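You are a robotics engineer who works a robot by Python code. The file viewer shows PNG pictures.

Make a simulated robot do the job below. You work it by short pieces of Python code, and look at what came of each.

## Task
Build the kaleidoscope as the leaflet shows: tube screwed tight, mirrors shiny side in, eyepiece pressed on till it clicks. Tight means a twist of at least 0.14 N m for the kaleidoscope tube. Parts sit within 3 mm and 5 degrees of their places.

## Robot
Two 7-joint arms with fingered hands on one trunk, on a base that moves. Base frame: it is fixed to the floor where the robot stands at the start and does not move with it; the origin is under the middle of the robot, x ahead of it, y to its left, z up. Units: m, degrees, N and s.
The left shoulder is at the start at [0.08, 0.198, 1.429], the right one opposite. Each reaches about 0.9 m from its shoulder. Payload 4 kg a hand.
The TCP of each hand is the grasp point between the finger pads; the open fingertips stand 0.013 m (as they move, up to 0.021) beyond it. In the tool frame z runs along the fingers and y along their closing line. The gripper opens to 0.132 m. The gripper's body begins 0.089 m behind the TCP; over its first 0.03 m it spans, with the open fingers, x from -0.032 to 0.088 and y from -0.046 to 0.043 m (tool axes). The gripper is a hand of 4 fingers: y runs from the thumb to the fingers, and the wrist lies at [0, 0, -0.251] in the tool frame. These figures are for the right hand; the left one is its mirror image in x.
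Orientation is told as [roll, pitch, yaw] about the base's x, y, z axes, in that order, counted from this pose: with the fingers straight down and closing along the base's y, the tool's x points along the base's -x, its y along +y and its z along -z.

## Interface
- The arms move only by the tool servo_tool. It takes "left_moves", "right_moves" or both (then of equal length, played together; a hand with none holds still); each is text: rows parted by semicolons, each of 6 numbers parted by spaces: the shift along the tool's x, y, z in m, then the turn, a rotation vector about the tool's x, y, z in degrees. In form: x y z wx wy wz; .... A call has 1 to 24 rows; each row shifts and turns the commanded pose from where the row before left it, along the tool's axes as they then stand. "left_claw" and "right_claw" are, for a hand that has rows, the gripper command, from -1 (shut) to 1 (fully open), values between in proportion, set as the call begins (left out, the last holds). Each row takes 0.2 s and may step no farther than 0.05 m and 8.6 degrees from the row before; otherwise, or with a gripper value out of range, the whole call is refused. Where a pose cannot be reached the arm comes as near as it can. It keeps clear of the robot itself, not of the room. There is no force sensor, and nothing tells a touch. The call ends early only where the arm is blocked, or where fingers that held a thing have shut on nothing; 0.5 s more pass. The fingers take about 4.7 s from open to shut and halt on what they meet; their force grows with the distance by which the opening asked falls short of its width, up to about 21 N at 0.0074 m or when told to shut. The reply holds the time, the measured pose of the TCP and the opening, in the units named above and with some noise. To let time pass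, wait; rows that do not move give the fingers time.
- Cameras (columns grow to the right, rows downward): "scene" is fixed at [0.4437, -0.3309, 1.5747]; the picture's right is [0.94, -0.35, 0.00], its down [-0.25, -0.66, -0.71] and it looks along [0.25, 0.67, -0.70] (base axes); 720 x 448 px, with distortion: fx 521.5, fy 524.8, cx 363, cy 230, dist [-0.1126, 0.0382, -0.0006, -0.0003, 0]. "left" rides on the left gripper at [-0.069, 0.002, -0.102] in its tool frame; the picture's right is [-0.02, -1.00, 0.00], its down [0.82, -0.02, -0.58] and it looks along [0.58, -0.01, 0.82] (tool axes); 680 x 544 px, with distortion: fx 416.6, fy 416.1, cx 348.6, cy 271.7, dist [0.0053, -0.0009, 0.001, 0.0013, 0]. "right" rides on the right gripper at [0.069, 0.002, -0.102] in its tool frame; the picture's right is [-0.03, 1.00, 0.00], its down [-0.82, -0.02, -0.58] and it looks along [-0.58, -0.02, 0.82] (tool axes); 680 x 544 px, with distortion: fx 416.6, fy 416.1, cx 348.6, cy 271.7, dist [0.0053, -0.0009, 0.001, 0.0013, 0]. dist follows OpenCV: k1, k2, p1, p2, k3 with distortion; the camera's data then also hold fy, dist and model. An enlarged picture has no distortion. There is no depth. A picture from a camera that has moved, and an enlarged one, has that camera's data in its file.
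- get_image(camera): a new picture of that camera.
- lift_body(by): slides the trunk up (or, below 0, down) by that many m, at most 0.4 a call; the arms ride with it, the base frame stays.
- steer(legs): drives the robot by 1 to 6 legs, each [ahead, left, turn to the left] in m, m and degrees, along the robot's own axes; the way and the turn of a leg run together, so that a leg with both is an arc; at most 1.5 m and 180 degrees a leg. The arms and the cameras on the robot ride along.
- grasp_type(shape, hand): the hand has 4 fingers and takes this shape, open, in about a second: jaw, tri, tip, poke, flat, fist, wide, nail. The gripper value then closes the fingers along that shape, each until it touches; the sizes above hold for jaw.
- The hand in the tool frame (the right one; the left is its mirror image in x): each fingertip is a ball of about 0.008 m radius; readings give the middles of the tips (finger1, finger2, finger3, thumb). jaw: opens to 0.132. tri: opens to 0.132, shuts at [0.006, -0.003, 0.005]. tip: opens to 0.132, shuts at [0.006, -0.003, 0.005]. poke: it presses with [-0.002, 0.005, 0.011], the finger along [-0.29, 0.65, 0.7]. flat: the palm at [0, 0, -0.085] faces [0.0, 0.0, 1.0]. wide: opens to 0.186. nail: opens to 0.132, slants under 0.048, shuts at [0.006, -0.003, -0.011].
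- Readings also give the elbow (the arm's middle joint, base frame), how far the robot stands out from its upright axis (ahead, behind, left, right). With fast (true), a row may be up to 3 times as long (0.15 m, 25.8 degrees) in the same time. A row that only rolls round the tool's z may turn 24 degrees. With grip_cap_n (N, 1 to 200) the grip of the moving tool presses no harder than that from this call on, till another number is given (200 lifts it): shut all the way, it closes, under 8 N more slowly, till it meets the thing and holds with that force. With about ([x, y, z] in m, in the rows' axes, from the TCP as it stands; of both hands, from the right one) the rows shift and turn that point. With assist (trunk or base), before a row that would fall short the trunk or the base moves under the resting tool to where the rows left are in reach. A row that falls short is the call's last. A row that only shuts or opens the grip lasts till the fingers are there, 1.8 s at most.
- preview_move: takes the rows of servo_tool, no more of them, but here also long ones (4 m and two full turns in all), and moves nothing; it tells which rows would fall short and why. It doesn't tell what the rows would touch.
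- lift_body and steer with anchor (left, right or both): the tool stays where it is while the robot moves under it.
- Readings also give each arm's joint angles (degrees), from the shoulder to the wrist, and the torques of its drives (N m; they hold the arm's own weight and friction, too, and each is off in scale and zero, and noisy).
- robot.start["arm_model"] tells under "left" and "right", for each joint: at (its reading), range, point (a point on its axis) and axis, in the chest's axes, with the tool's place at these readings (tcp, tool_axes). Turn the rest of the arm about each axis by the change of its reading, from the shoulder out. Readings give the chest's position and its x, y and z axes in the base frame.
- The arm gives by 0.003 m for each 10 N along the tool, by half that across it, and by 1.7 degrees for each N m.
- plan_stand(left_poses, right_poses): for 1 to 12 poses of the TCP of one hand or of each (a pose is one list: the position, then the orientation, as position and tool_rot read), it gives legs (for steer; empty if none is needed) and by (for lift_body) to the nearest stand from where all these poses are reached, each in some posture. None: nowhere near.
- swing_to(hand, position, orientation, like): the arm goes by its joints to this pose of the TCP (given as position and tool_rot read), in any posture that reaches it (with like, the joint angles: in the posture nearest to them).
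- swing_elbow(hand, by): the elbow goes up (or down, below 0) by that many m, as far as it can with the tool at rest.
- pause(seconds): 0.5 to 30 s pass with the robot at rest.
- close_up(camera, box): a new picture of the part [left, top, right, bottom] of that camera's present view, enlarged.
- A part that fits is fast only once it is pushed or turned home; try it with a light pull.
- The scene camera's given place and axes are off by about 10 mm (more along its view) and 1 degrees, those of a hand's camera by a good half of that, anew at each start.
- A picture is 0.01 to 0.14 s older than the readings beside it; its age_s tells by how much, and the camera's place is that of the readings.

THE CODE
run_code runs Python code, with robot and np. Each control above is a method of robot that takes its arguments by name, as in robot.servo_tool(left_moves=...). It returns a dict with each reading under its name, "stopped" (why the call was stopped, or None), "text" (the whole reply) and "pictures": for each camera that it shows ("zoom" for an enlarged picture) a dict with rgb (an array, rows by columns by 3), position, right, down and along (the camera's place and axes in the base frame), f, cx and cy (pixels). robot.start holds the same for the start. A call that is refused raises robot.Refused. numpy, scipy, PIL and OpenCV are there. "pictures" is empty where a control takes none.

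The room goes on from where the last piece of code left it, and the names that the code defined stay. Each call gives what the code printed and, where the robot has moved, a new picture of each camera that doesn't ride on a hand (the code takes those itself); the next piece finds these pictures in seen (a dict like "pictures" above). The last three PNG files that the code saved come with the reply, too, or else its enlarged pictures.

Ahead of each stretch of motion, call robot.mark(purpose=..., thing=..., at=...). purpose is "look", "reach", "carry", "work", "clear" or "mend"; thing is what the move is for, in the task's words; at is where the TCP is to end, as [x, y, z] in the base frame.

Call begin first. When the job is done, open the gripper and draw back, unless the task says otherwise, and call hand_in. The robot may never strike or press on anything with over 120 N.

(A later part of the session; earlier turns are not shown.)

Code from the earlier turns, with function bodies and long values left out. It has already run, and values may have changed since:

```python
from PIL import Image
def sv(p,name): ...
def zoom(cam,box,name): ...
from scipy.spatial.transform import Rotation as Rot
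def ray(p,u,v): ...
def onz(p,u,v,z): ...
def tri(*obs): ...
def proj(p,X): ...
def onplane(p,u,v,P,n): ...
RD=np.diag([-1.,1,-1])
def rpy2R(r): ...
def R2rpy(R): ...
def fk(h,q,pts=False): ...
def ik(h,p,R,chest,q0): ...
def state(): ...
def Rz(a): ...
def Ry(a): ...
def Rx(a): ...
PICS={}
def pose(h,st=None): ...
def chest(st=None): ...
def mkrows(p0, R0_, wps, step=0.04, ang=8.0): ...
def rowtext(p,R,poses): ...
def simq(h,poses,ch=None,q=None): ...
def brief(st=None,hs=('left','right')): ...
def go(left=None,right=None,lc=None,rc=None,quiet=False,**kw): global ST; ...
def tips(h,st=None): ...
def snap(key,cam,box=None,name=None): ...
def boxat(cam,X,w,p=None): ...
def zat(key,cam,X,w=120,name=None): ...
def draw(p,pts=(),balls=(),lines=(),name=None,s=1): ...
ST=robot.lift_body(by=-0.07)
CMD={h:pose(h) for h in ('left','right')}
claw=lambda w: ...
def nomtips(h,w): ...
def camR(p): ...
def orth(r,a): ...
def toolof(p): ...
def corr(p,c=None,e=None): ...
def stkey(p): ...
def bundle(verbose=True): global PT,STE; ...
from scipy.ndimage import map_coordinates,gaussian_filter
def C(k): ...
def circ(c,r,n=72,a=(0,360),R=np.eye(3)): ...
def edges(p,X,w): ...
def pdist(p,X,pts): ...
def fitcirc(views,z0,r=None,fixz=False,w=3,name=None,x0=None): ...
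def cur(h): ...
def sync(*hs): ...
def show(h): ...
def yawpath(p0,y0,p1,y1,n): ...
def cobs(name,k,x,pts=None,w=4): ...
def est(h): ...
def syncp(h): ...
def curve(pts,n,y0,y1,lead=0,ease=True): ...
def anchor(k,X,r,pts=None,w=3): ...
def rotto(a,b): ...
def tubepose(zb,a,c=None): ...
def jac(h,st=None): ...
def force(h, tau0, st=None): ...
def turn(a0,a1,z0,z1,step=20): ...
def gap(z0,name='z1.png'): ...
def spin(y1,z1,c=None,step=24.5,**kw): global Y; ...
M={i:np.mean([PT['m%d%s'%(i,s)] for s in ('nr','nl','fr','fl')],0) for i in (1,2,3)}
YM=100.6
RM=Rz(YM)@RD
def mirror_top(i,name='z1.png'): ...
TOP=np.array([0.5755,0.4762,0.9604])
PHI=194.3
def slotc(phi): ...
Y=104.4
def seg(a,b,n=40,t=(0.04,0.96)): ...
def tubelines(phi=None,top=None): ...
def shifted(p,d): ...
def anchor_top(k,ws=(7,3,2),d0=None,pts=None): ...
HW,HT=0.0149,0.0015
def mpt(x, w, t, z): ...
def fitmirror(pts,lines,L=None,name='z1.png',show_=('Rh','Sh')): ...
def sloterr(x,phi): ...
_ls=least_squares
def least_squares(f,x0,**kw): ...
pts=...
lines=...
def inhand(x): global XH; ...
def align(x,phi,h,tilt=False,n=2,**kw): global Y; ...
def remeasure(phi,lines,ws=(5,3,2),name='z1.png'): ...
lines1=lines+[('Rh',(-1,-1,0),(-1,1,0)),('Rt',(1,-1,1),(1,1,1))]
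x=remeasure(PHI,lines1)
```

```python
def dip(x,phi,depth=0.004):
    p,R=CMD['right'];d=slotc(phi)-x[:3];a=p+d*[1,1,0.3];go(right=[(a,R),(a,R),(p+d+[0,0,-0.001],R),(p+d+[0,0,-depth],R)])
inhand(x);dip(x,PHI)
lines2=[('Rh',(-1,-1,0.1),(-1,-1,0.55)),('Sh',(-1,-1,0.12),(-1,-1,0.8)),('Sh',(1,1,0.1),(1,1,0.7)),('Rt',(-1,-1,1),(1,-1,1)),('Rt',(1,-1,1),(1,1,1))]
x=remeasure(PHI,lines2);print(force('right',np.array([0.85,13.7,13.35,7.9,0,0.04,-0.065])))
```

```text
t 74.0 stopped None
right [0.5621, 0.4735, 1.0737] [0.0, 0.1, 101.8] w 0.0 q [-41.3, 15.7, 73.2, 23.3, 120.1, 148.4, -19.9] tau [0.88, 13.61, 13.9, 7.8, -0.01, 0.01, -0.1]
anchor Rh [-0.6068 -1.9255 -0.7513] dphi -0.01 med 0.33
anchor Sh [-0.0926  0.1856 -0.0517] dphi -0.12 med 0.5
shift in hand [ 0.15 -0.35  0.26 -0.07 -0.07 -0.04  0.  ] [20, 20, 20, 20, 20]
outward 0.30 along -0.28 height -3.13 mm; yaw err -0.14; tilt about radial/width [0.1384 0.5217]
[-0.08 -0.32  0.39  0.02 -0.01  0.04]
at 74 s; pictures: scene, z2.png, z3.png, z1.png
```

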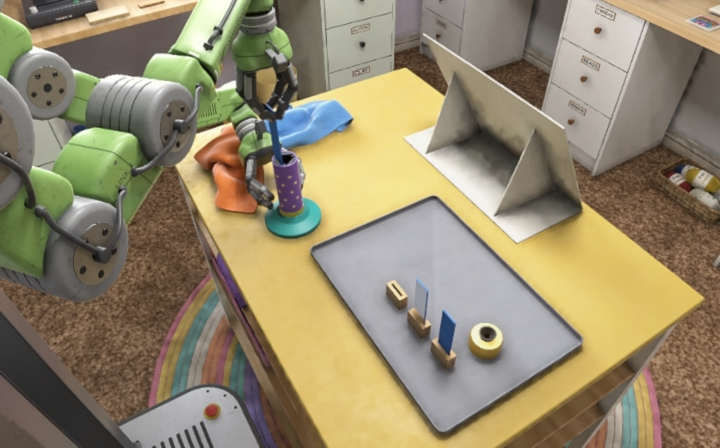

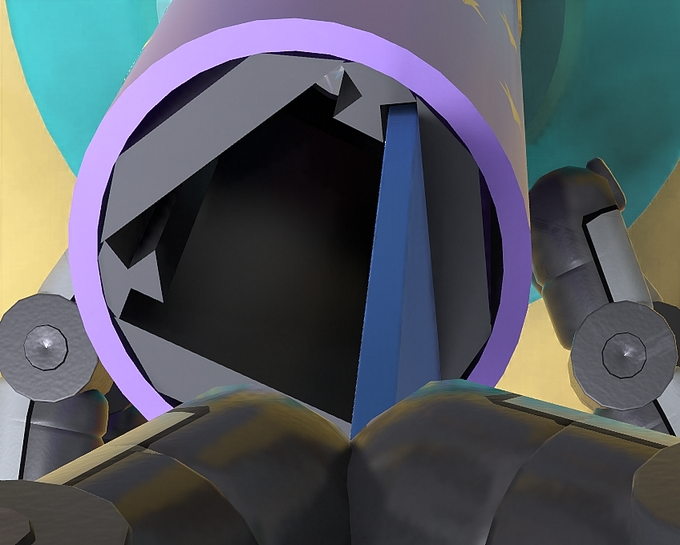

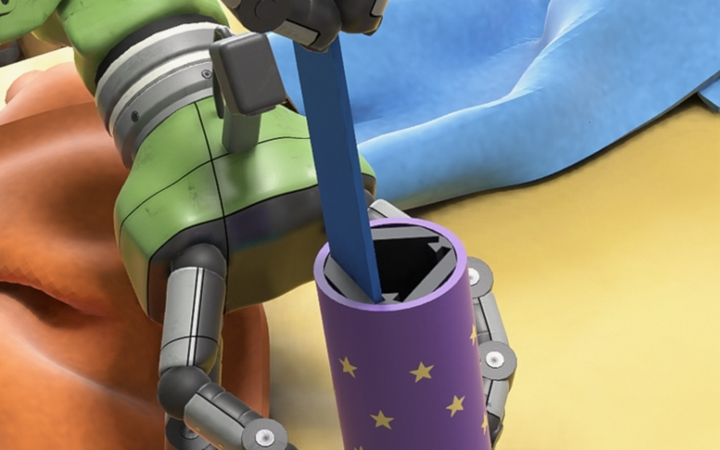

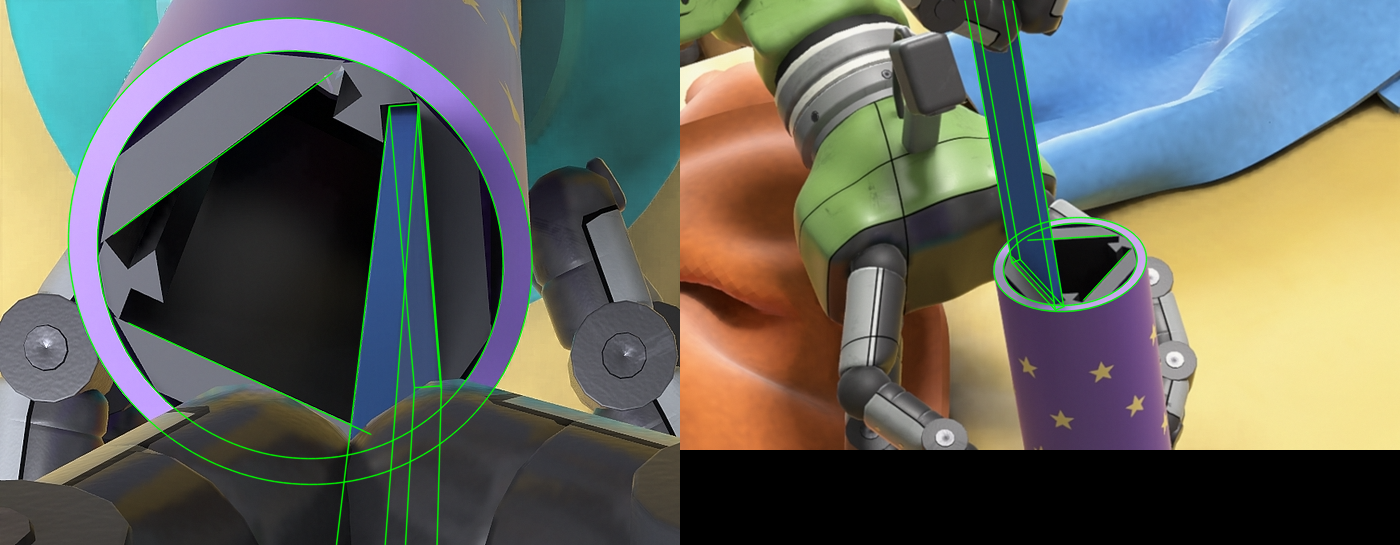

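```python
TM0=np.array([0.85,13.7,13.5,8.0,0,0.03,-0.07])
def slide(x,phi,depths):
    Rc=Rot.from_rotvec(-np.radians([x[3],x[4],0])).as_matrix();p,R=CMD['right'];tp=mpt(x,0,0,0.975)
    base=p+(slotc(phi)+Rc@(tp-x[:3]))-tp
    go(right=[(base-[0,0,d],Rc@R) for d in depths]);F=force('right',TM0);print(F);return base,F
def deeper(base,depths):
    R=CMD['right'][1];go(right=[(base-[0,0,d],R) for d in depths]);F=force('right',TM0);print(F);return F
base,F=slide(x,PHI,(0.008,0.018,0.03))
if np.linalg.norm(F[:3])<2.5: deeper(base,(0.045,0.063,0.08,0.093,0.1015))
show('right');zat('Rh','right',TOP+[0,0,0.01],300,'z2.png');zat('Sh','scene',TOP+[0.005,0,0.02],120,'z3.png');
```

```text
t 74.9 stopped None
right [0.5653, 0.4745, 1.0469] [0.4, -0.2, 101.7] w 0.0 q [-41.0, 14.7, 68.4, 27.2, 123.5, 144.7, -17.1] tau [0.53, 13.23, 13.9, 8.03, 0.08, -0.05, -0.04]
[ 0.24  1.14 -0.68  0.02 -0.06 -0.03]
t 76.3 stopped None
right [0.5633, 0.4749, 0.9754] [0.4, -0.1, 101.8] w 0.0 q [-41.1, 12.3, 57.5, 35.0, 131.4, 134.0, -9.1] tau [0.38, 13.13, 14.04, 8.16, 0.3, 0.02, -0.03]
[-0.12  1.7  -0.85  0.08 -0.03 -0.04]
right cam-derived [0.5635 0.4735 0.9748] [  0.39  -0.17 101.75] cmd [0.564  0.4755 0.9735] [  0.53  -0.12 101.97]
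at 76 s; pictures: scene, z2.png, z3.png
```

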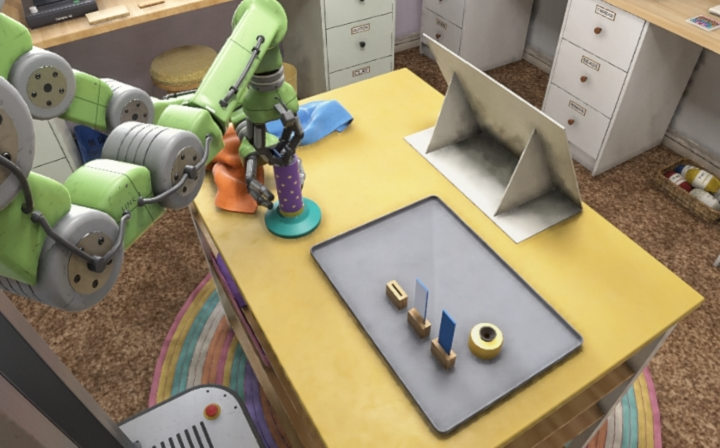

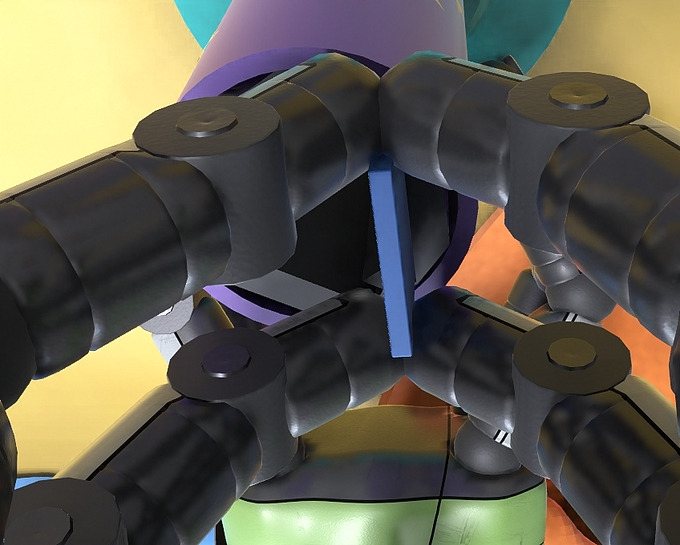

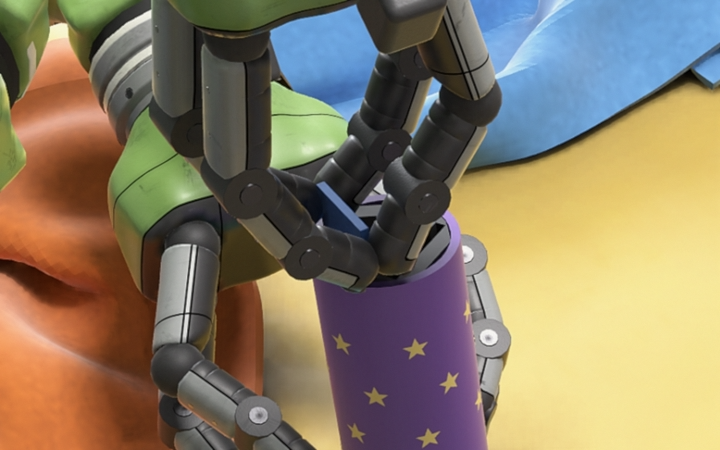

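```python
robot.mark(purpose='clear',thing='mirror',at=[float(v) for v in CMD['right'][0]+[0,0,0.025]])
go(right=[CMD['right']],rc=claw(0.018))
zat('Rh','right',TOP+[0,0,0.01],300,'z2.png');zat('Sh','scene',TOP+[0.005,0,0.02],120,'z3.png');
```

```text
t 77.6 stopped None
right [0.5631, 0.4752, 0.9755] [0.4, -0.2, 101.9] w 0.0184 q [-41.1, 12.3, 57.5, 35.1, 131.4, 133.9, -9.1] tau [0.81, 13.25, 13.74, 7.77, 0.0, 0.02, -0.07]
at 78 s; pictures: scene, z2.png, z3.png
```

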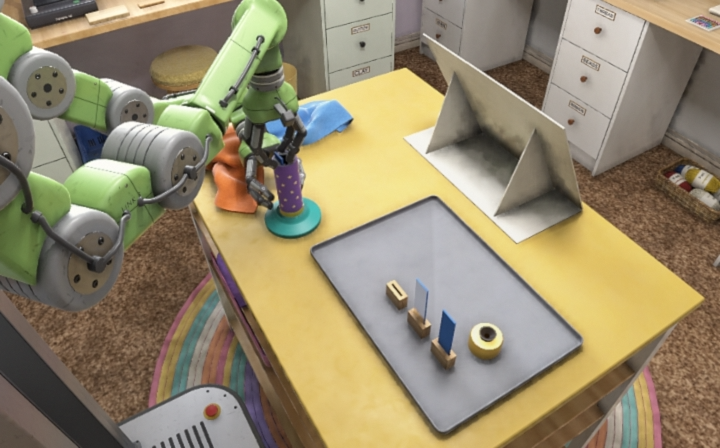

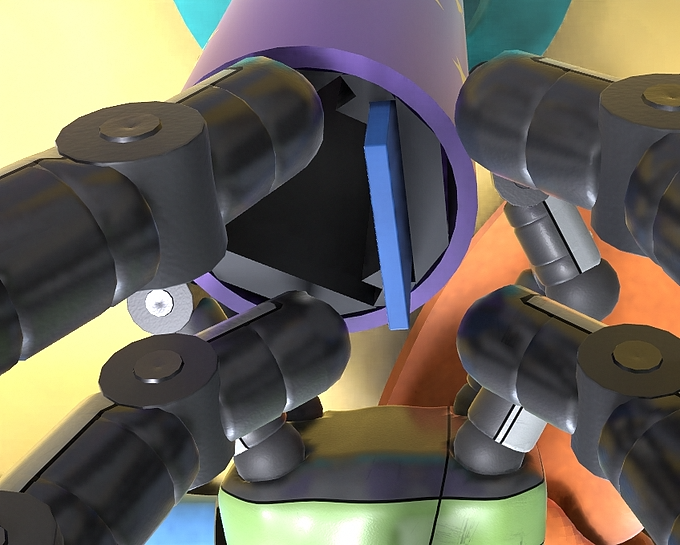

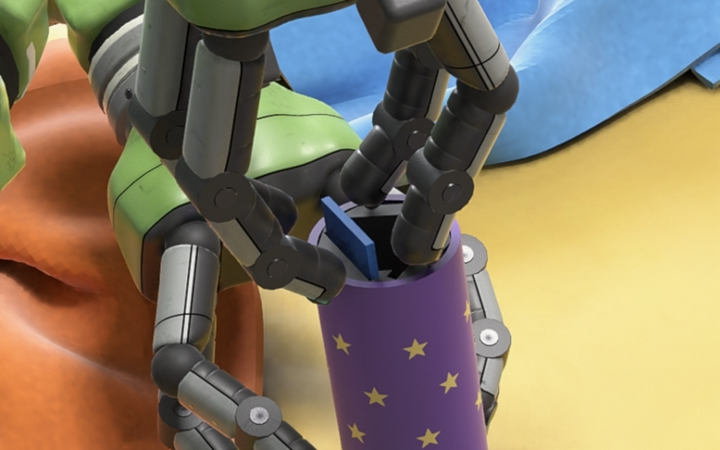

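```python
print('top',tri((C('Rh'),409,329),(C('Sh'),322,199)),tri((C('Rh'),363,146),(C('Sh'),374,244)))
def fetch(i,n=10):
    global Y
    p0,R=CMD['right'];g=np.r_[M[i][:2]+[0.0008,0.0015],0.9208]
    robot.mark(purpose='reach',thing='mirror',at=[float(v) for v in g])
    pr=[(p0+[0,0,0.018],R)]+curve([p0+[0,0,0.018],p0+[0.012,-0.03,0.035],(p0+g)/2+[0,0,0.06],g+[-0.004,0.016,0.045],g+[0,0,0.024]],n,Y,YM)+[(g+[0,0,0.01],RM),(g,RM)];Y=YM
    go(right=pr,rc=claw(0.018));show('right')
    mirror_top(i);zat('Sm','scene',M[i],120,'z2.png');zat('St%d'%i,'scene',TOP,120,'z3.png')
fetch(2,12)
```

```text
top (array([0.5595, 0.487 , 0.9734]), [0.00010242654835276462, 0.00010242654835289897]) (array([0.5698, 0.4597, 0.9723]), [0.00010313975839119918, 0.00010313975839118972])
t 81.0 stopped None
right [0.7065, 0.1344, 0.9238] [0.0, -0.3, 100.7] w 0.0186 q [3.2, -4.0, 66.5, 37.2, 135.9, 125.6, -47.3] tau [0.62, 10.48, 13.8, 8.11, 0.02, -0.07, -0.03]
right cam-derived [0.7081 0.1321 0.9238] [  0.06  -0.13 100.86] cmd [0.7092 0.1334 0.9208] [  0.    0.  100.6]
[[335.0, 33.0], [376.0, 32.0], [393.0, 363.0], [357.0, 364.0]]
at 81 s; pictures: scene, z1.png, z2.png, z3.png
```

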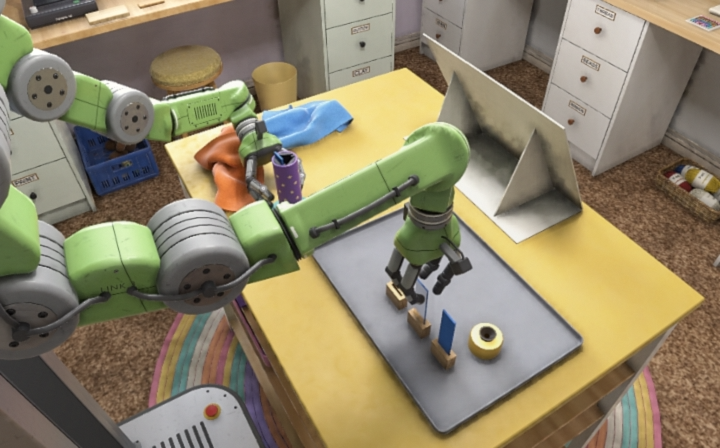

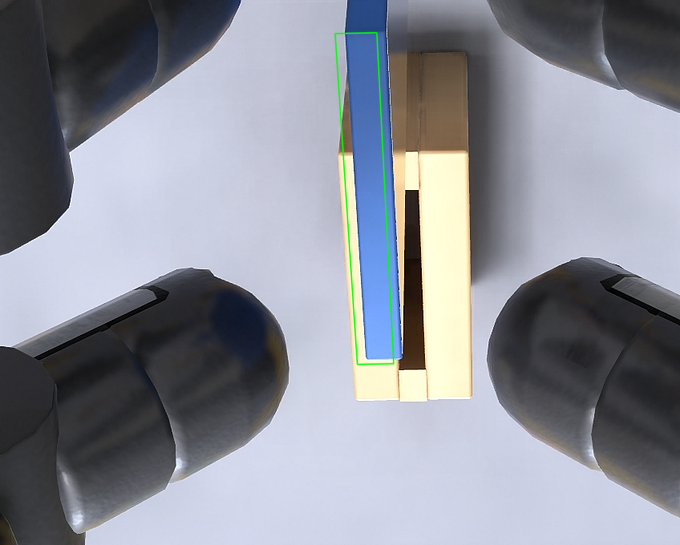

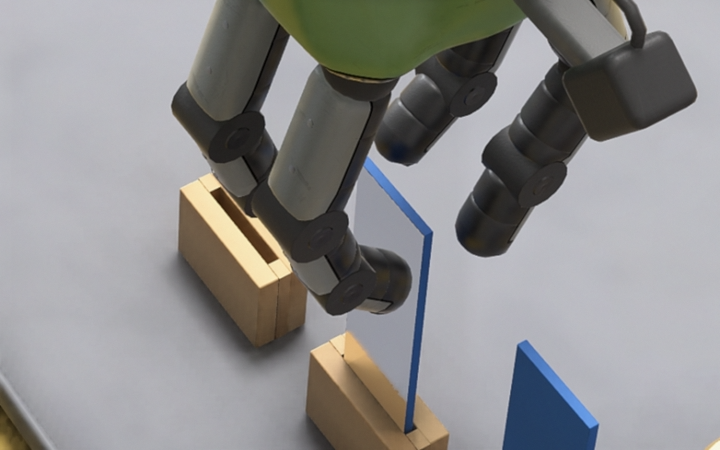

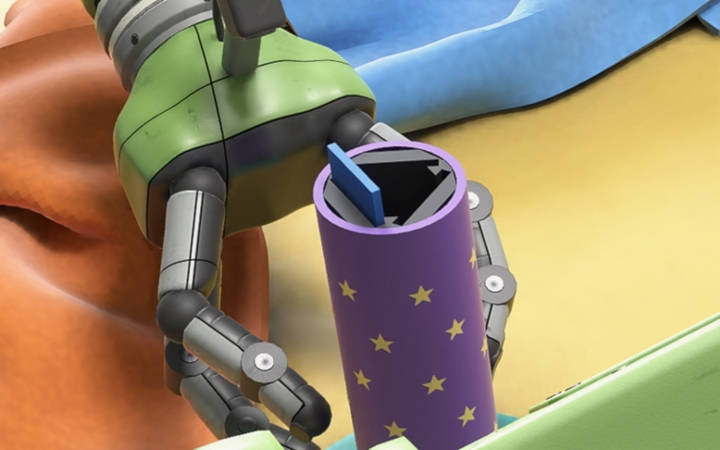

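```python
p1=CMD['right'][0]+[-0.0004,-0.0006,-0.0008]
go(right=[(p1,RM),(p1,RM)],rc=-1,grip_cap_n=8);print(ST['right_fingertips'])
snap('R18f','right',[215,130,465,330],'z1.png')
def carry(phi,yaw,n=12):
    global Y
    p0=CMD['right'][0];tg=slotc(phi)+[0.0,0.0025,0.1215]
    robot.mark(purpose='carry',thing='mirror',at=[float(tg[0]),float(tg[1]),0.988])
    mid=0.35*p0+0.65*tg;mid[2]=1.098;last=0.08*p0+0.92*tg;last[2]=1.099;abv=0.02*p0+0.98*tg;abv[2]=1.097
    pr=[(p0+[0,0,z],RM) for z in (0.008,0.022,0.042)]+curve([p0+[0,0,0.042],p0+[-0.008,0.025,0.10],mid,last,abv],n,YM,yaw)+[(tg+[0,0,0.009],Rz(yaw)@RD)]
    t=robot.preview_move(right_moves=rowtext(*CMD['right'],pr))['text'];print(t.split('\n')[0])
    if 'every row' in t: go(right=pr);Y=yaw;show('right')
    else: print(t)
def hoverpics():
    zat('Rh','right',TOP,135,'z1.png');zat('Sh','scene',TOP+[0.005,0,0.03],120,'z2.png');zat('Rt','right',cur('right')[0]+Rz(Y)@[0.001,-0.0065,0],190,'z3.png');anchor_top('Rh');anchor_top('Sh')
if ST['right_grip_width']<0.003:
    carry(PHI-120,163.3);hoverpics()
```

```text
t 81.9 stopped None
right [0.7077, 0.1329, 0.9206] [-0.1, -0.3, 100.7] w 0.0029 q [3.3, -4.1, 66.4, 37.4, 136.1, 125.3, -47.2] tau [0.56, 10.94, 13.6, 7.83, -0.01, 0.0, -0.07]
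[[0.0174, 0.0093, 0.0058], [-0.0183, 0.0082, 0.0045], [-0.0179, -0.0104, 0.0054], [0.0172, -0.0092, 0.0048]]
every row is in reach
Traceback (most recent call last):
  File "code60", line 16, in <module>
    carry(PHI-120,163.3);hoverpics()
    ~~~~~^^^^^^^^^^^^^^^
  File "code60", line 11, in carry
    if 'every row' in t: go(right=pr);Y=yaw;show('right')
                         ~~^^^^^^^^^^
  File "code9", line 13, in go
    ST=robot.servo_tool(**a,**kw)
Refused: row 9 steps farther than a row can; nothing moved
at 82 s; pictures: scene, z1.png
```

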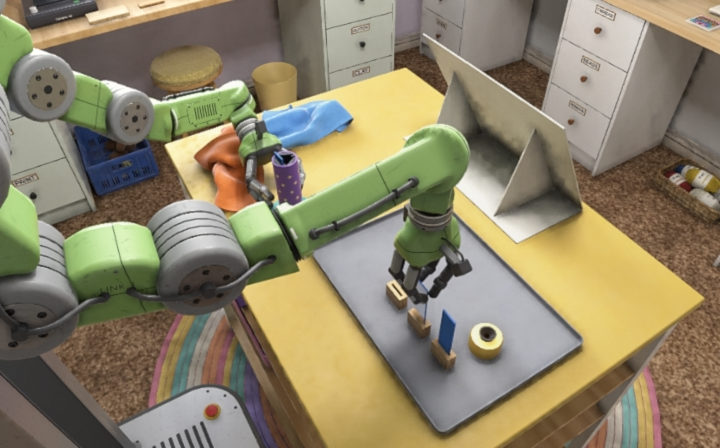

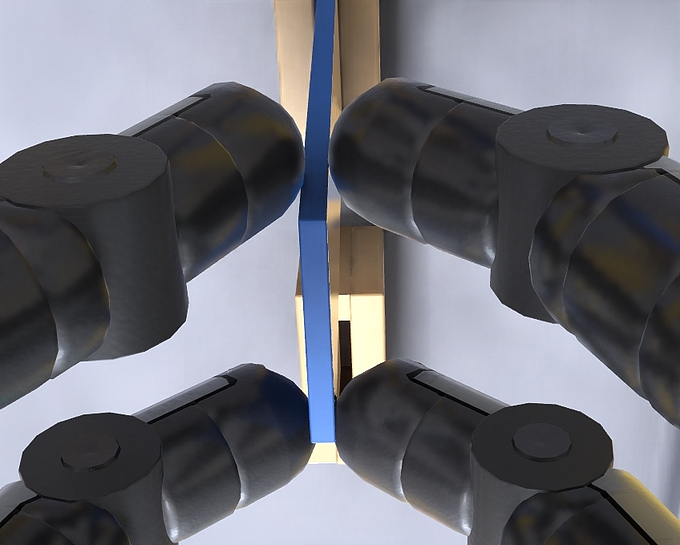

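```python
snap('R18f','right',[215,130,465,330],'z1.png');show('right')
```

```text
right cam-derived [0.7078 0.1317 0.9221] [ -0.03  -0.22 100.79] cmd [0.7088 0.1328 0.92  ] [  0.    0.  100.6]
at 82 s; pictures: z1.png
```

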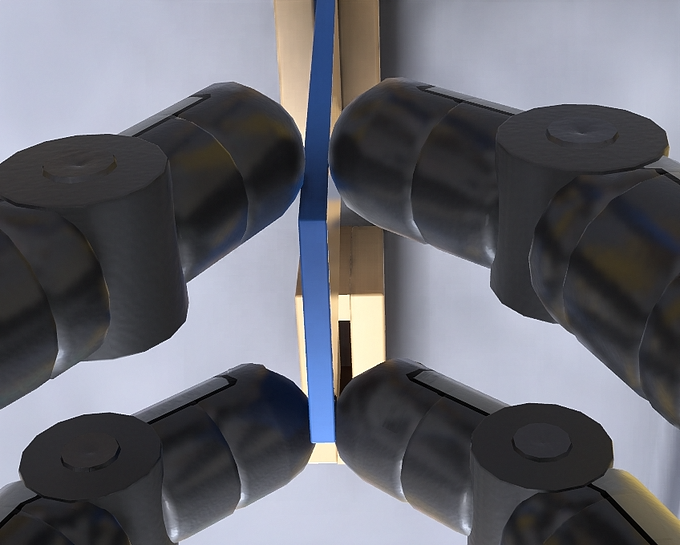

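```python
go(right=[CMD['right']],rc=-1,grip_cap_n=8);print(ST['right_fingertips'])
ft=np.array(ST['right_fingertips'])
if (ft[:2,1].mean()-ft[2:,1].mean())<0.0155:
    carry(PHI-120,163.3,14);hoverpics()
else: snap('R18f','right',[215,130,465,330],'z1.png')
```

```text
t 82.6 stopped None
right [0.7079, 0.1328, 0.9203] [0.0, -0.3, 100.7] w 0.0001 q [3.3, -4.1, 66.4, 37.4, 136.1, 125.3, -47.2] tau [0.7, 10.49, 13.98, 8.12, -0.03, 0.07, -0.08]
[[0.0182, 0.0057, 0.0048], [-0.0188, 0.0051, 0.0046], [-0.0174, -0.0069, 0.004], [0.0184, -0.0054, 0.0046]]
every row is in reach
t 86.8 stopped None
right [0.5776, 0.49, 1.0905] [-0.1, -0.3, 163.5] w 0.0001 q [-40.7, 24.0, 68.8, 18.8, 121.7, 147.1, -80.9] tau [1.18, 14.47, 13.74, 7.98, 0.06, 0.0, -0.04]
right cam-derived [0.5789 0.4881 1.0913] [ -0.14  -0.3  163.4 ] cmd [0.5787 0.4901 1.0909] [  0.    0.  163.3]
anchor Rh [-1.2148  0.4486 -1.395 ] dphi 0.53 med 0.24
anchor Sh [-0.1131  0.2847 -0.0521] dphi 0.06 med 0.47
at 87 s; pictures: scene, z1.png, z2.png, z3.png
```

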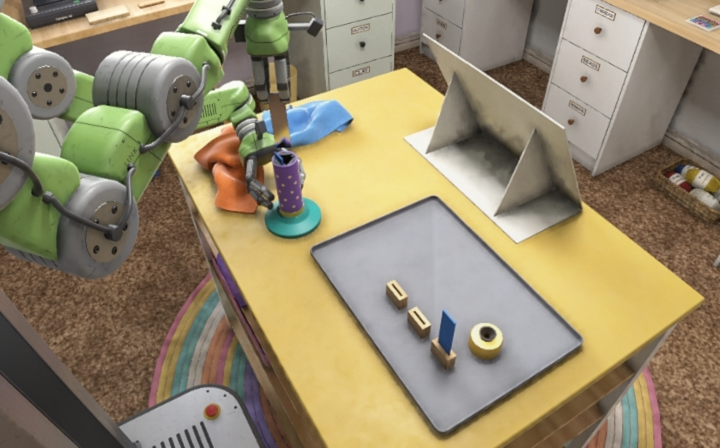

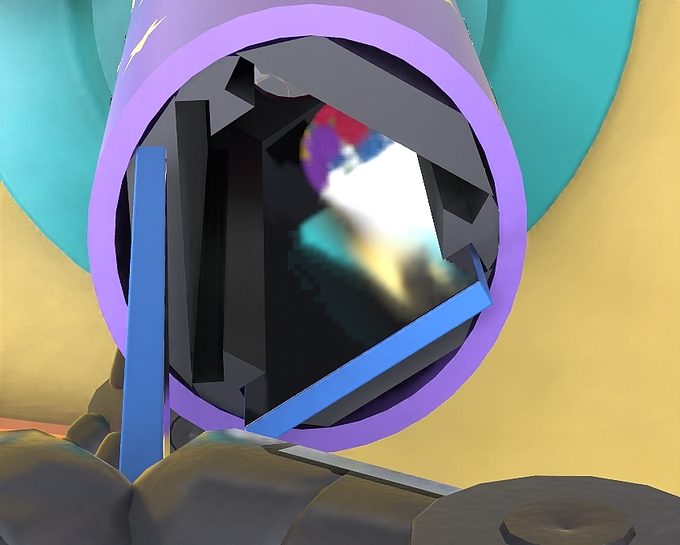

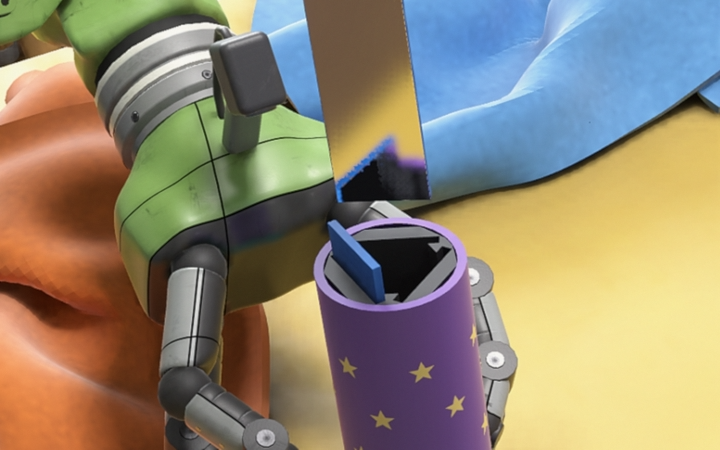

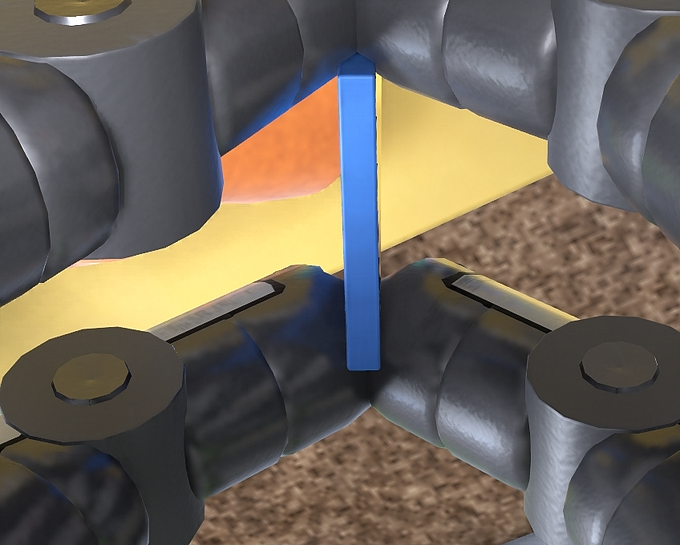

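```python
pts=[('Rh',(-1,-1,0),(136,148)),('Rh',(-1,1,0),(165,147)),('Sh',(-1,1,0),(430,199)),('Sh',(1,1,0),(338,203)),('Rt',(-1,-1,1),(338,76)),('Rt',(-1,1,1),(376,74)),('Rt',(1,-1,1),(347,371)),('Rt',(1,1,1),(380,370))]
lines=[('Rh',(-1,-1,0),(-1,-1,0.55)),('Sh',(-1,1,0),(-1,1,0.6)),('Sh',(1,1,0),(1,1,0.6)),('Rt',(-1,-1,1),(1,-1,1)),('Rh',(-1,-1,0),(-1,1,0)),('Rt',(1,-1,1),(1,1,1))]
x=fitmirror(pts,lines);dy=sloterr(x,PHI-120)
x=fitmirror(pts,lines,L=0.1198);dy=sloterr(x,PHI-120)
print('slot corners',[ (Rz(PHI-120).T@(onz(C('Rh'),*c,TOP[2])-slotc(PHI-120))*1000).round(2) for c in [(175,101),(209,100),(193,383),(223,381)]])
```

```text
mirror [  0.5793   0.4924   0.9741   1.8121  -0.755  161.3832   0.1197] res [-0.2 -1.7  0.1 -0.8  0.2  0.5 -0.5 -0.9 -0.6 -1.2 -0.5  0.6 -0.2 -0.7 -0.1 -0.1] [19, 13, 20, 20, 18, 20]
outward 4.78 along 0.70 height 13.68 mm; yaw err -2.92; tilt about radial/width [-0.2365 -1.9488]
mirror [  0.5793   0.4924   0.974    1.823   -0.7302 161.3807   0.1198] res [-0.3 -1.8  0.1 -0.8  0.2  0.8 -0.5 -0.7 -0.6 -1.4 -0.5  0.4 -0.2 -0.7 -0.1 -0. ] [19, 13, 20, 20, 18, 20]
outward 4.79 along 0.73 height 13.58 mm; yaw err -2.92; tilt about radial/width [-0.2096 -1.9525]
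slot corners [array([  1.87, -15.42,   0.  ]), array([ -1.78, -15.36,   0.  ]), array([ 1.65, 15.38,  0.  ]), array([-1.83, 15.29,  0.  ])]
at 87 s; pictures: z1.png
```

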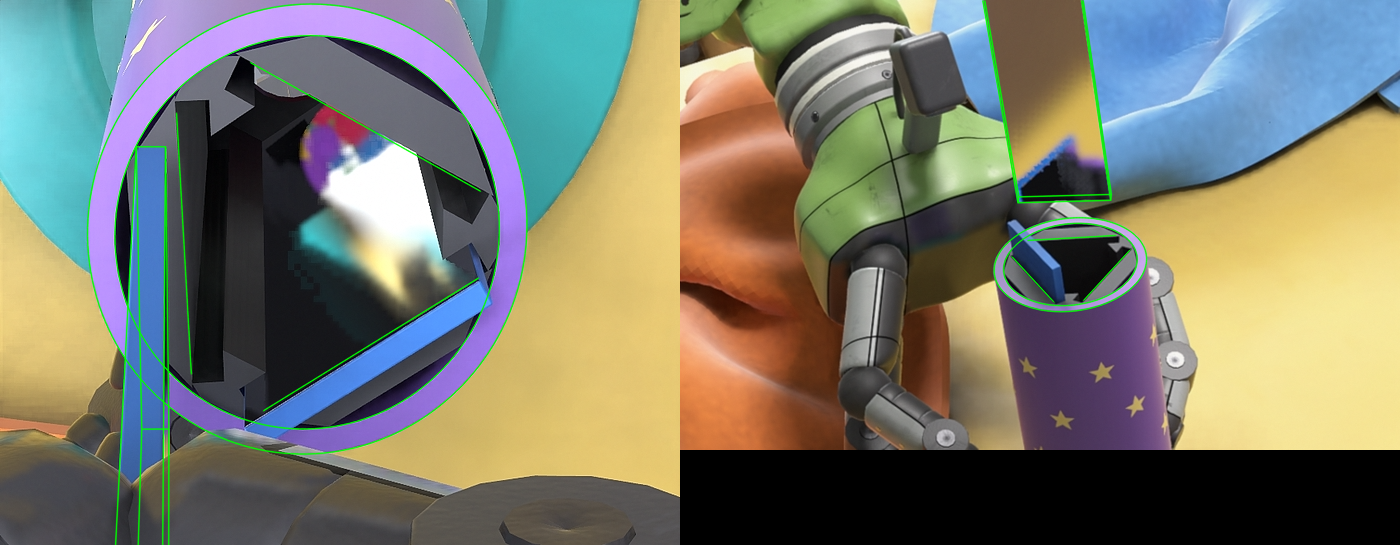

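```python
inhand(x);align(x,PHI-120,0.0017,tilt=True,n=3);x=remeasure(PHI-120,lines)
```

```text
t 88.0 stopped None
right [0.5782, 0.4865, 1.0798] [2.1, -0.3, 166.4] w 0.0001 q [-40.9, 26.1, 66.6, 16.6, 121.5, 146.2, -83.3] tau [0.85, 14.75, 13.72, 8.04, -0.03, 0.0, -0.03]
anchor Rh [ 0.272  -0.2719 -1.3369] dphi 0.11 med 0.27
anchor Sh [-0.1299  0.2488 -0.0441] dphi -0.29 med 0.41
shift in hand [ 0.09 -0.06 -0.29 -0.17 -0.13  0.15  0.  ] [4, 19, 19, 20, 20, 20]
outward -0.11 along -1.19 height 3.05 mm; yaw err 0.29; tilt about radial/width [-0.2838  0.2933]
at 88 s; pictures: scene, z2.png, z3.png, z1.png
```

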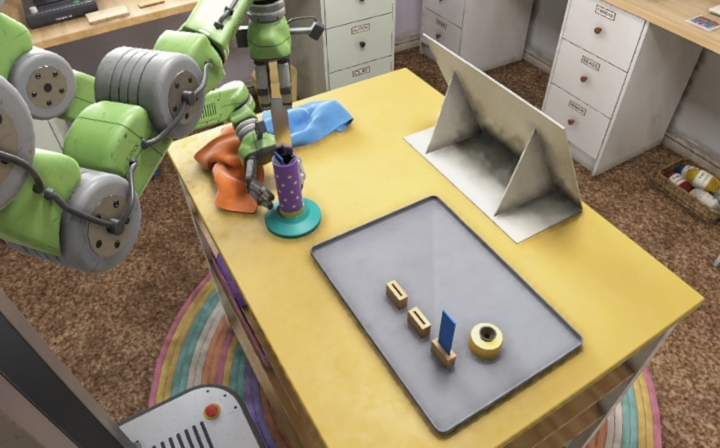

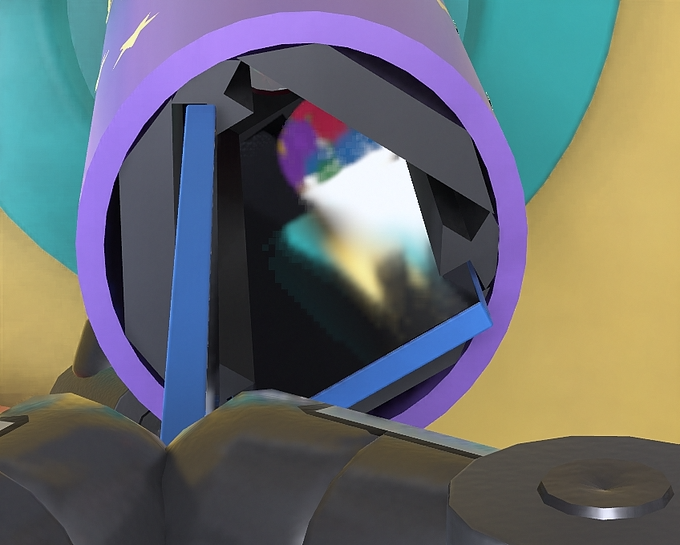

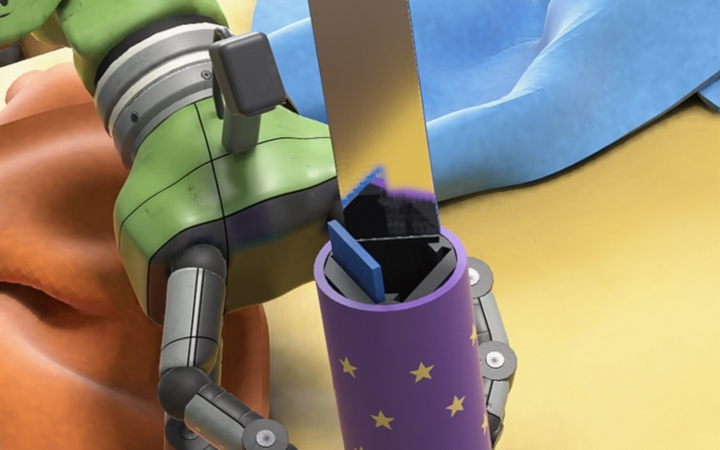

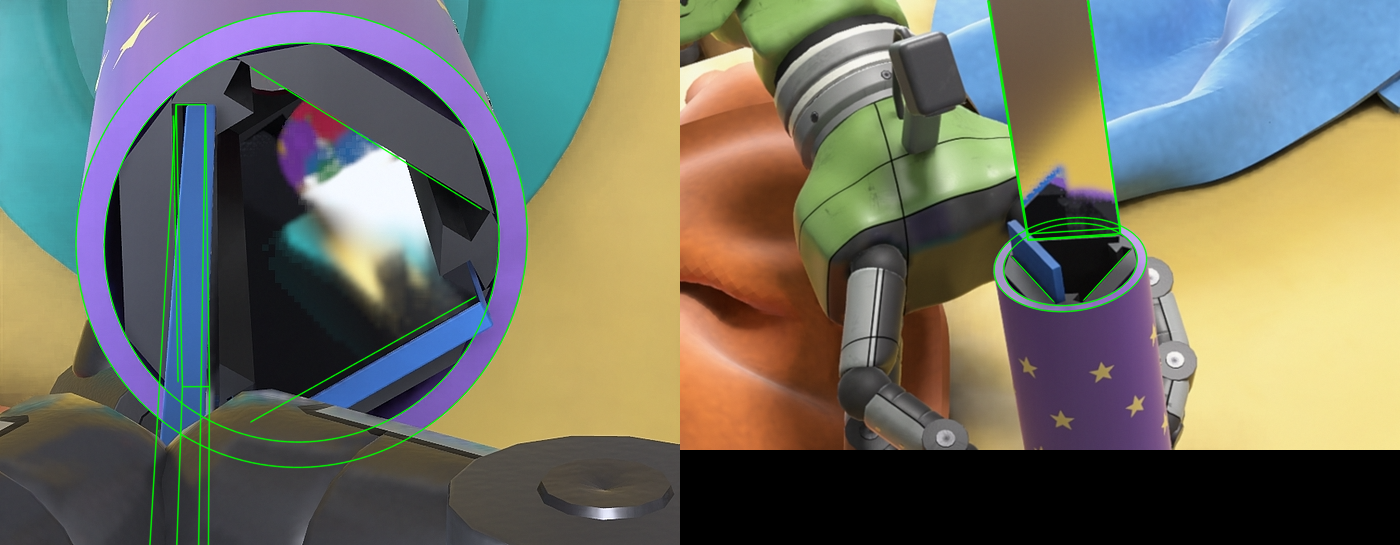

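```python
sv(PICS['Rt'],'z2.png')
tq=C('Rt');tops=[(-1,-1,1),(-1,1,1),(1,-1,1),(1,1,1)];print([proj(tq,mpt(x,*m))[0].round(0) for m in tops])
pts=[('Rh',(-1,-1,0),(185,105)),('Rh',(-1,1,0),(214,104.5)),('Sh',(-1,1,0),(440,235))]+[('Rt',m,proj(tq,mpt(x,*m))[0]) for m in tops]
x=fitmirror(pts,lines,L=0.1198);dy=sloterr(x,PHI-120)
```

```text
[array([334.,  73.]), array([372.,  72.]), array([345., 367.]), array([378., 366.])]
mirror [  0.5795   0.4862   0.9635  -0.8093  -0.0353 164.5901   0.1198] res [ 0.4 -0.5  0.7 -0.  -0.4 -0.2  0.  -0.3  0.  -0.1  0.   0.   0.   0.2] [20, 18, 18, 20, 20, 20]
outward -1.11 along -1.17 height 3.13 mm; yaw err 0.29; tilt about radial/width [-0.253   0.7696]
at 88 s; pictures: z2.png, z1.png
```

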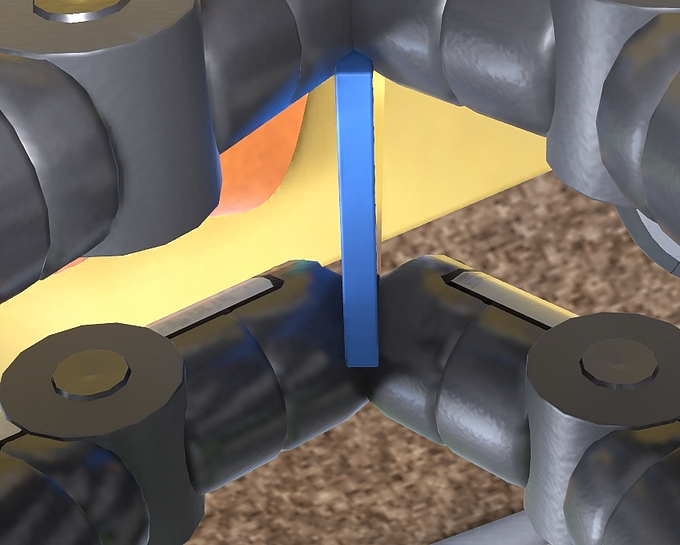

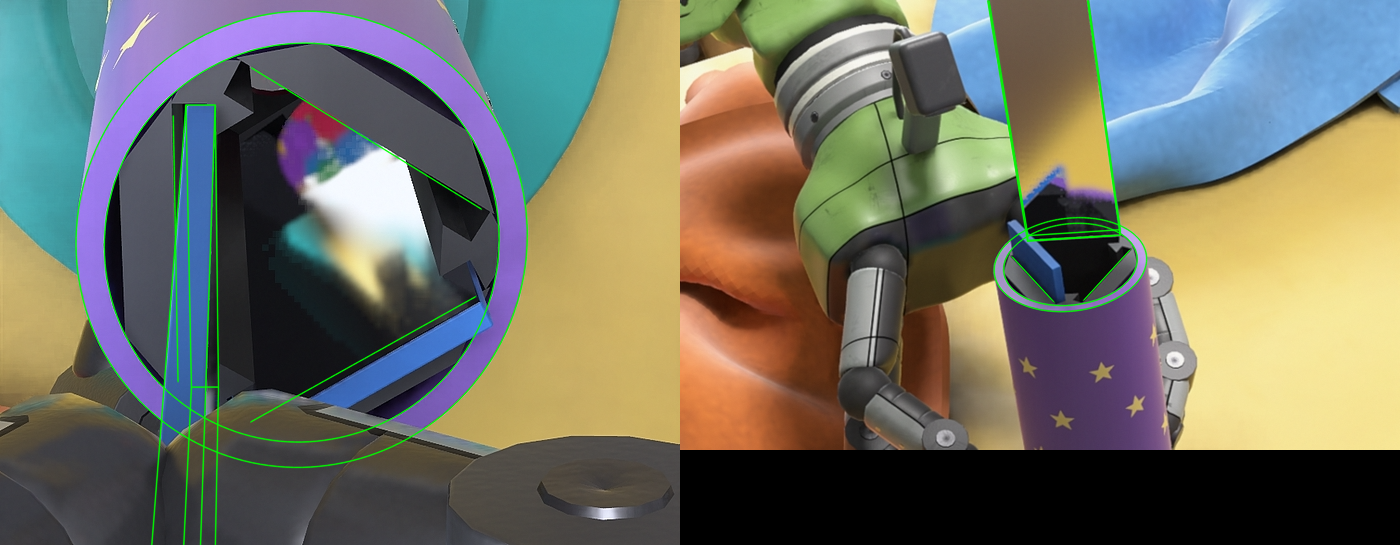

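```python
def remeasure(phi,lines,ws=(4,3,2),name='z1.png',fresh=True):
    if fresh:
        zat('Rh','right',TOP,135,'z2.png');zat('Sh','scene',TOP+[0.005,0,0.03],120,'z3.png');zat('Rt','right',cur('right')[0]+Rz(Y)@[0.001,-0.0065,0],190);anchor_top('Rh');anchor_top('Sh')
    q=C('Rh');R=np.array([q['right'],q['down'],q['along']]).T;Rm=R@XH[1];b=q['position']+R@XH[0];piv=b+Rm[:,2]*0.113
    def mk(a):
        R2=Rm@Rx(a);z=R2[:,2];return np.r_[piv-z*0.113,np.degrees([-z[1],z[0]]),Y+(np.degrees(np.arctan2(R2[1,0],R2[0,0]))-Y+180)%360-180,XH[2]]
    im=np.asarray(q['rgb']).astype(float);blue=((im[...,2]-im[...,0]>45)&(im[...,1]>im[...,0]+15)).astype(float);As=np.arange(-2,2.01,0.04);sc=[]
    for a in As:
        x=mk(a);uv=proj(q,np.array([mpt(x,-1,t,z) for t in np.linspace(-1,1,9) for z in (0.02,0.05,0.08,0.12)]));uo=proj(q,np.array([mpt(x,-1,t,z) for t in (-1.2,-1.4,-1.6) for z in (0.02,0.05,0.08,0.12)]))
        sc.append(map_coordinates(blue,[uv[:,1],uv[:,0]],order=1).sum()-map_coordinates(blue,[uo[:,1],uo[:,0]],order=1).sum())
    a=As[np.argmax(sc)];print('swing in hand',a.round(2));x0=mk(a);x=x0.copy();Q={k:C(k) for k in ('Rh','Sh','Rt')}
    for w in ws:
        D=[edges(Q[k],seg(mpt(x,*a),mpt(x,*b),20),w) for k,a,b in lines]
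        f=lambda x:np.concatenate([pdist(Q[k],seg(mpt(x,*a),mpt(x,*b),20),d)/1.5 for (k,a,b),d in zip(lines,D) if len(d)]+[(x-x0)/[.001,.001,.001,1,1,1,1e-5]])
        x=least_squares(f,x,x_scale=[1e-3]*3+[1]*3+[1e-3],loss='soft_l1').x
    print('shift in hand',((x-x0)*[1000,1000,1000,1,1,1,1000]).round(2),[len(d) for d in D]);sloterr(x,phi)
    E=[[mpt(x,w,t,z) for w,t in ((-1,-1),(-1,1),(1,1),(1,-1),(-1,-1))] for z in (0,1)]+[[mpt(x,w,t,0),mpt(x,w,t,1)] for w in (-1,1) for t in (-1,1)]
    ims=[draw(Q[k],lines=E+tubelines()) for k in ('Rh','Sh')];H=max(i.shape[0] for i in ims);Image.fromarray(np.hstack([np.pad(i,((0,H-i.shape[0]),(0,0),(0,0))) for i in ims])).save(name)
    return x
inhand(x);align(x,PHI-120,0.001,n=2);x=remeasure(PHI-120,lines)
```

```text
t 88.6 stopped None
right [0.5778, 0.4892, 1.0785] [1.9, -0.2, 165.9] w 0.0001 q [-41.0, 25.7, 66.3, 17.3, 121.6, 145.9, -82.4] tau [0.68, 14.75, 13.88, 8.01, -0.06, 0.08, -0.03]
anchor Rh [-0.8233  0.546  -0.1812] dphi 0.99 med 0.24
anchor Sh [-0.1403  0.2184 -0.0628] dphi 0.38 med 0.46
swing in hand 0.08
shift in hand [ 0.1  -0.08  0.34  0.01  0.09  0.07  0.  ] [20, 18, 19, 20, 19, 20]
outward -0.70 along -0.86 height 1.41 mm; yaw err -0.09; tilt about radial/width [-0.3332  0.7774]
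at 89 s; pictures: scene, z2.png, z3.png, z1.png
```

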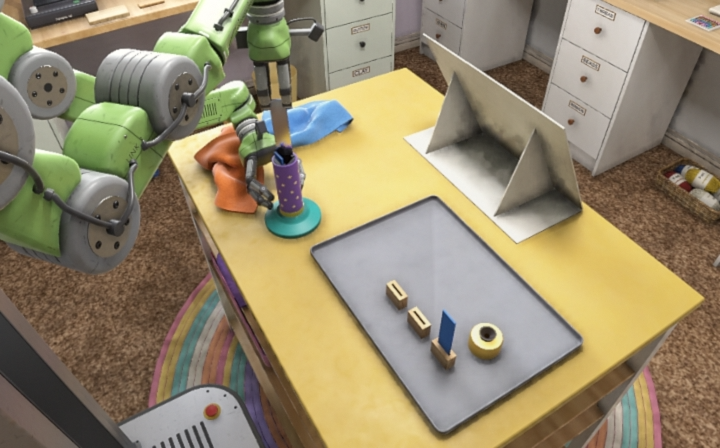

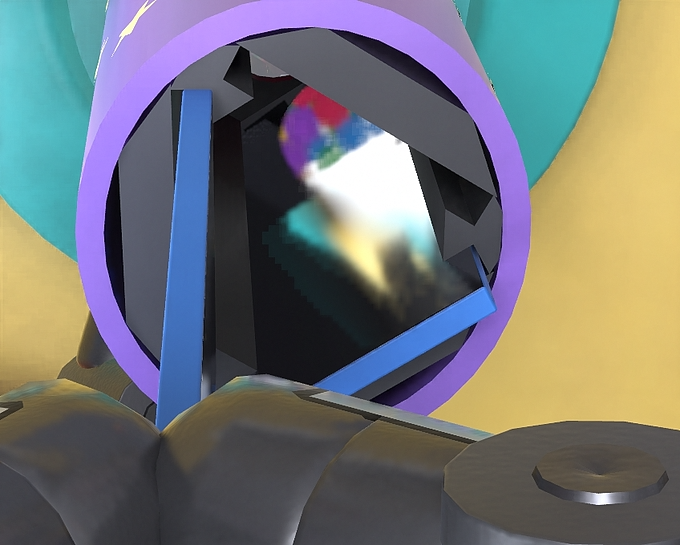

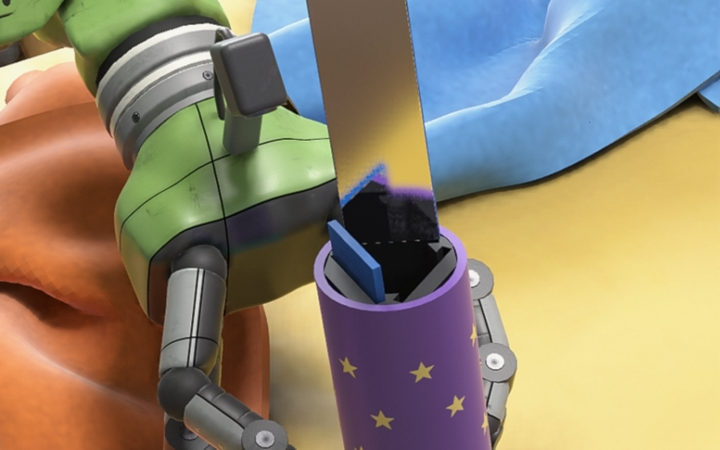

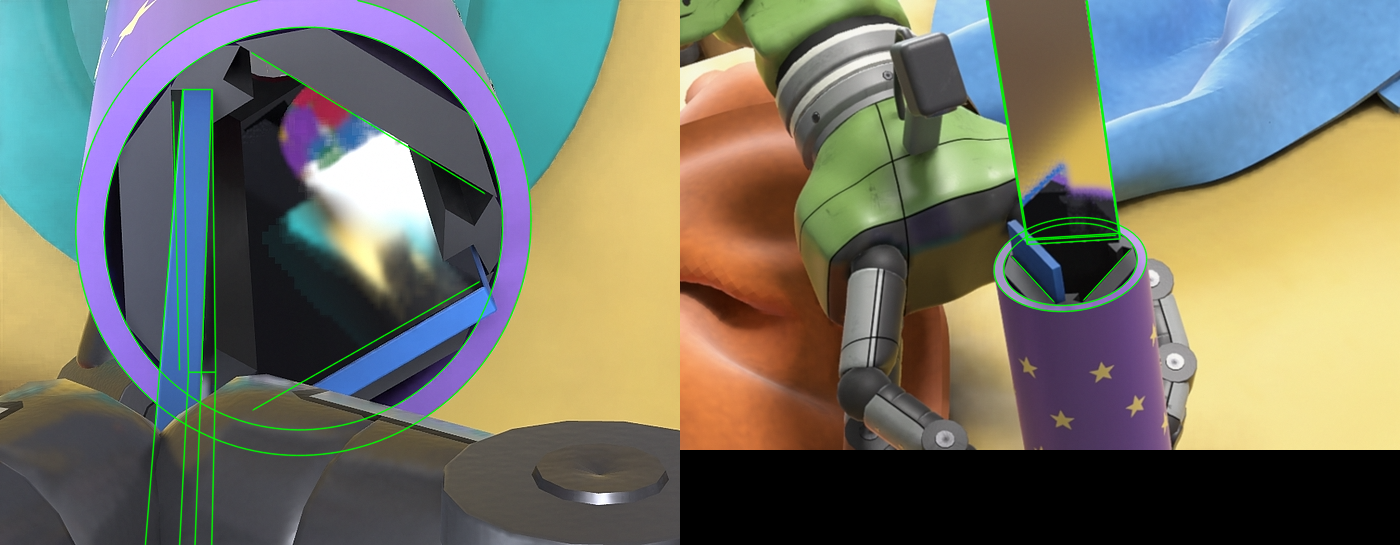

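```python
inhand(x);dip(x,PHI-120,0.003)
lines2=[('Rh',(-1,-1,0.08),(-1,-1,0.55)),('Sh',(-1,1,0.1),(-1,1,0.6)),('Sh',(1,1,0.15),(1,1,0.6)),('Rt',(-1,-1,1),(1,-1,1)),('Rt',(1,-1,1),(1,1,1))]
x=remeasure(PHI-120,lines2);print(force('right',TM0))
```

```text
t 89.9 stopped None
right [0.576, 0.4902, 1.0749] [1.9, -0.2, 165.9] w 0.0001 q [-41.2, 25.4, 65.8, 17.9, 122.0, 145.4, -82.0] tau [0.85, 14.85, 13.61, 7.83, -0.03, 0.03, -0.07]
anchor Rh [ 0.4572 -0.6794 -0.3985] dphi -0.52 med 0.23
anchor Sh [-0.1379  0.236  -0.0628] dphi 0.25 med 0.46
swing in hand 0.0
shift in hand [-0.19  0.07 -0.15  0.01  0.04  0.03 -0.  ] [20, 18, 20, 20, 20]
outward -0.49 along 0.61 height -2.91 mm; yaw err -0.18; tilt about radial/width [-0.1593  0.782 ]
[ 0.14  0.1   0.9  -0.07  0.03 -0.  ]
at 90 s; pictures: scene, z2.png, z3.png, z1.png
```

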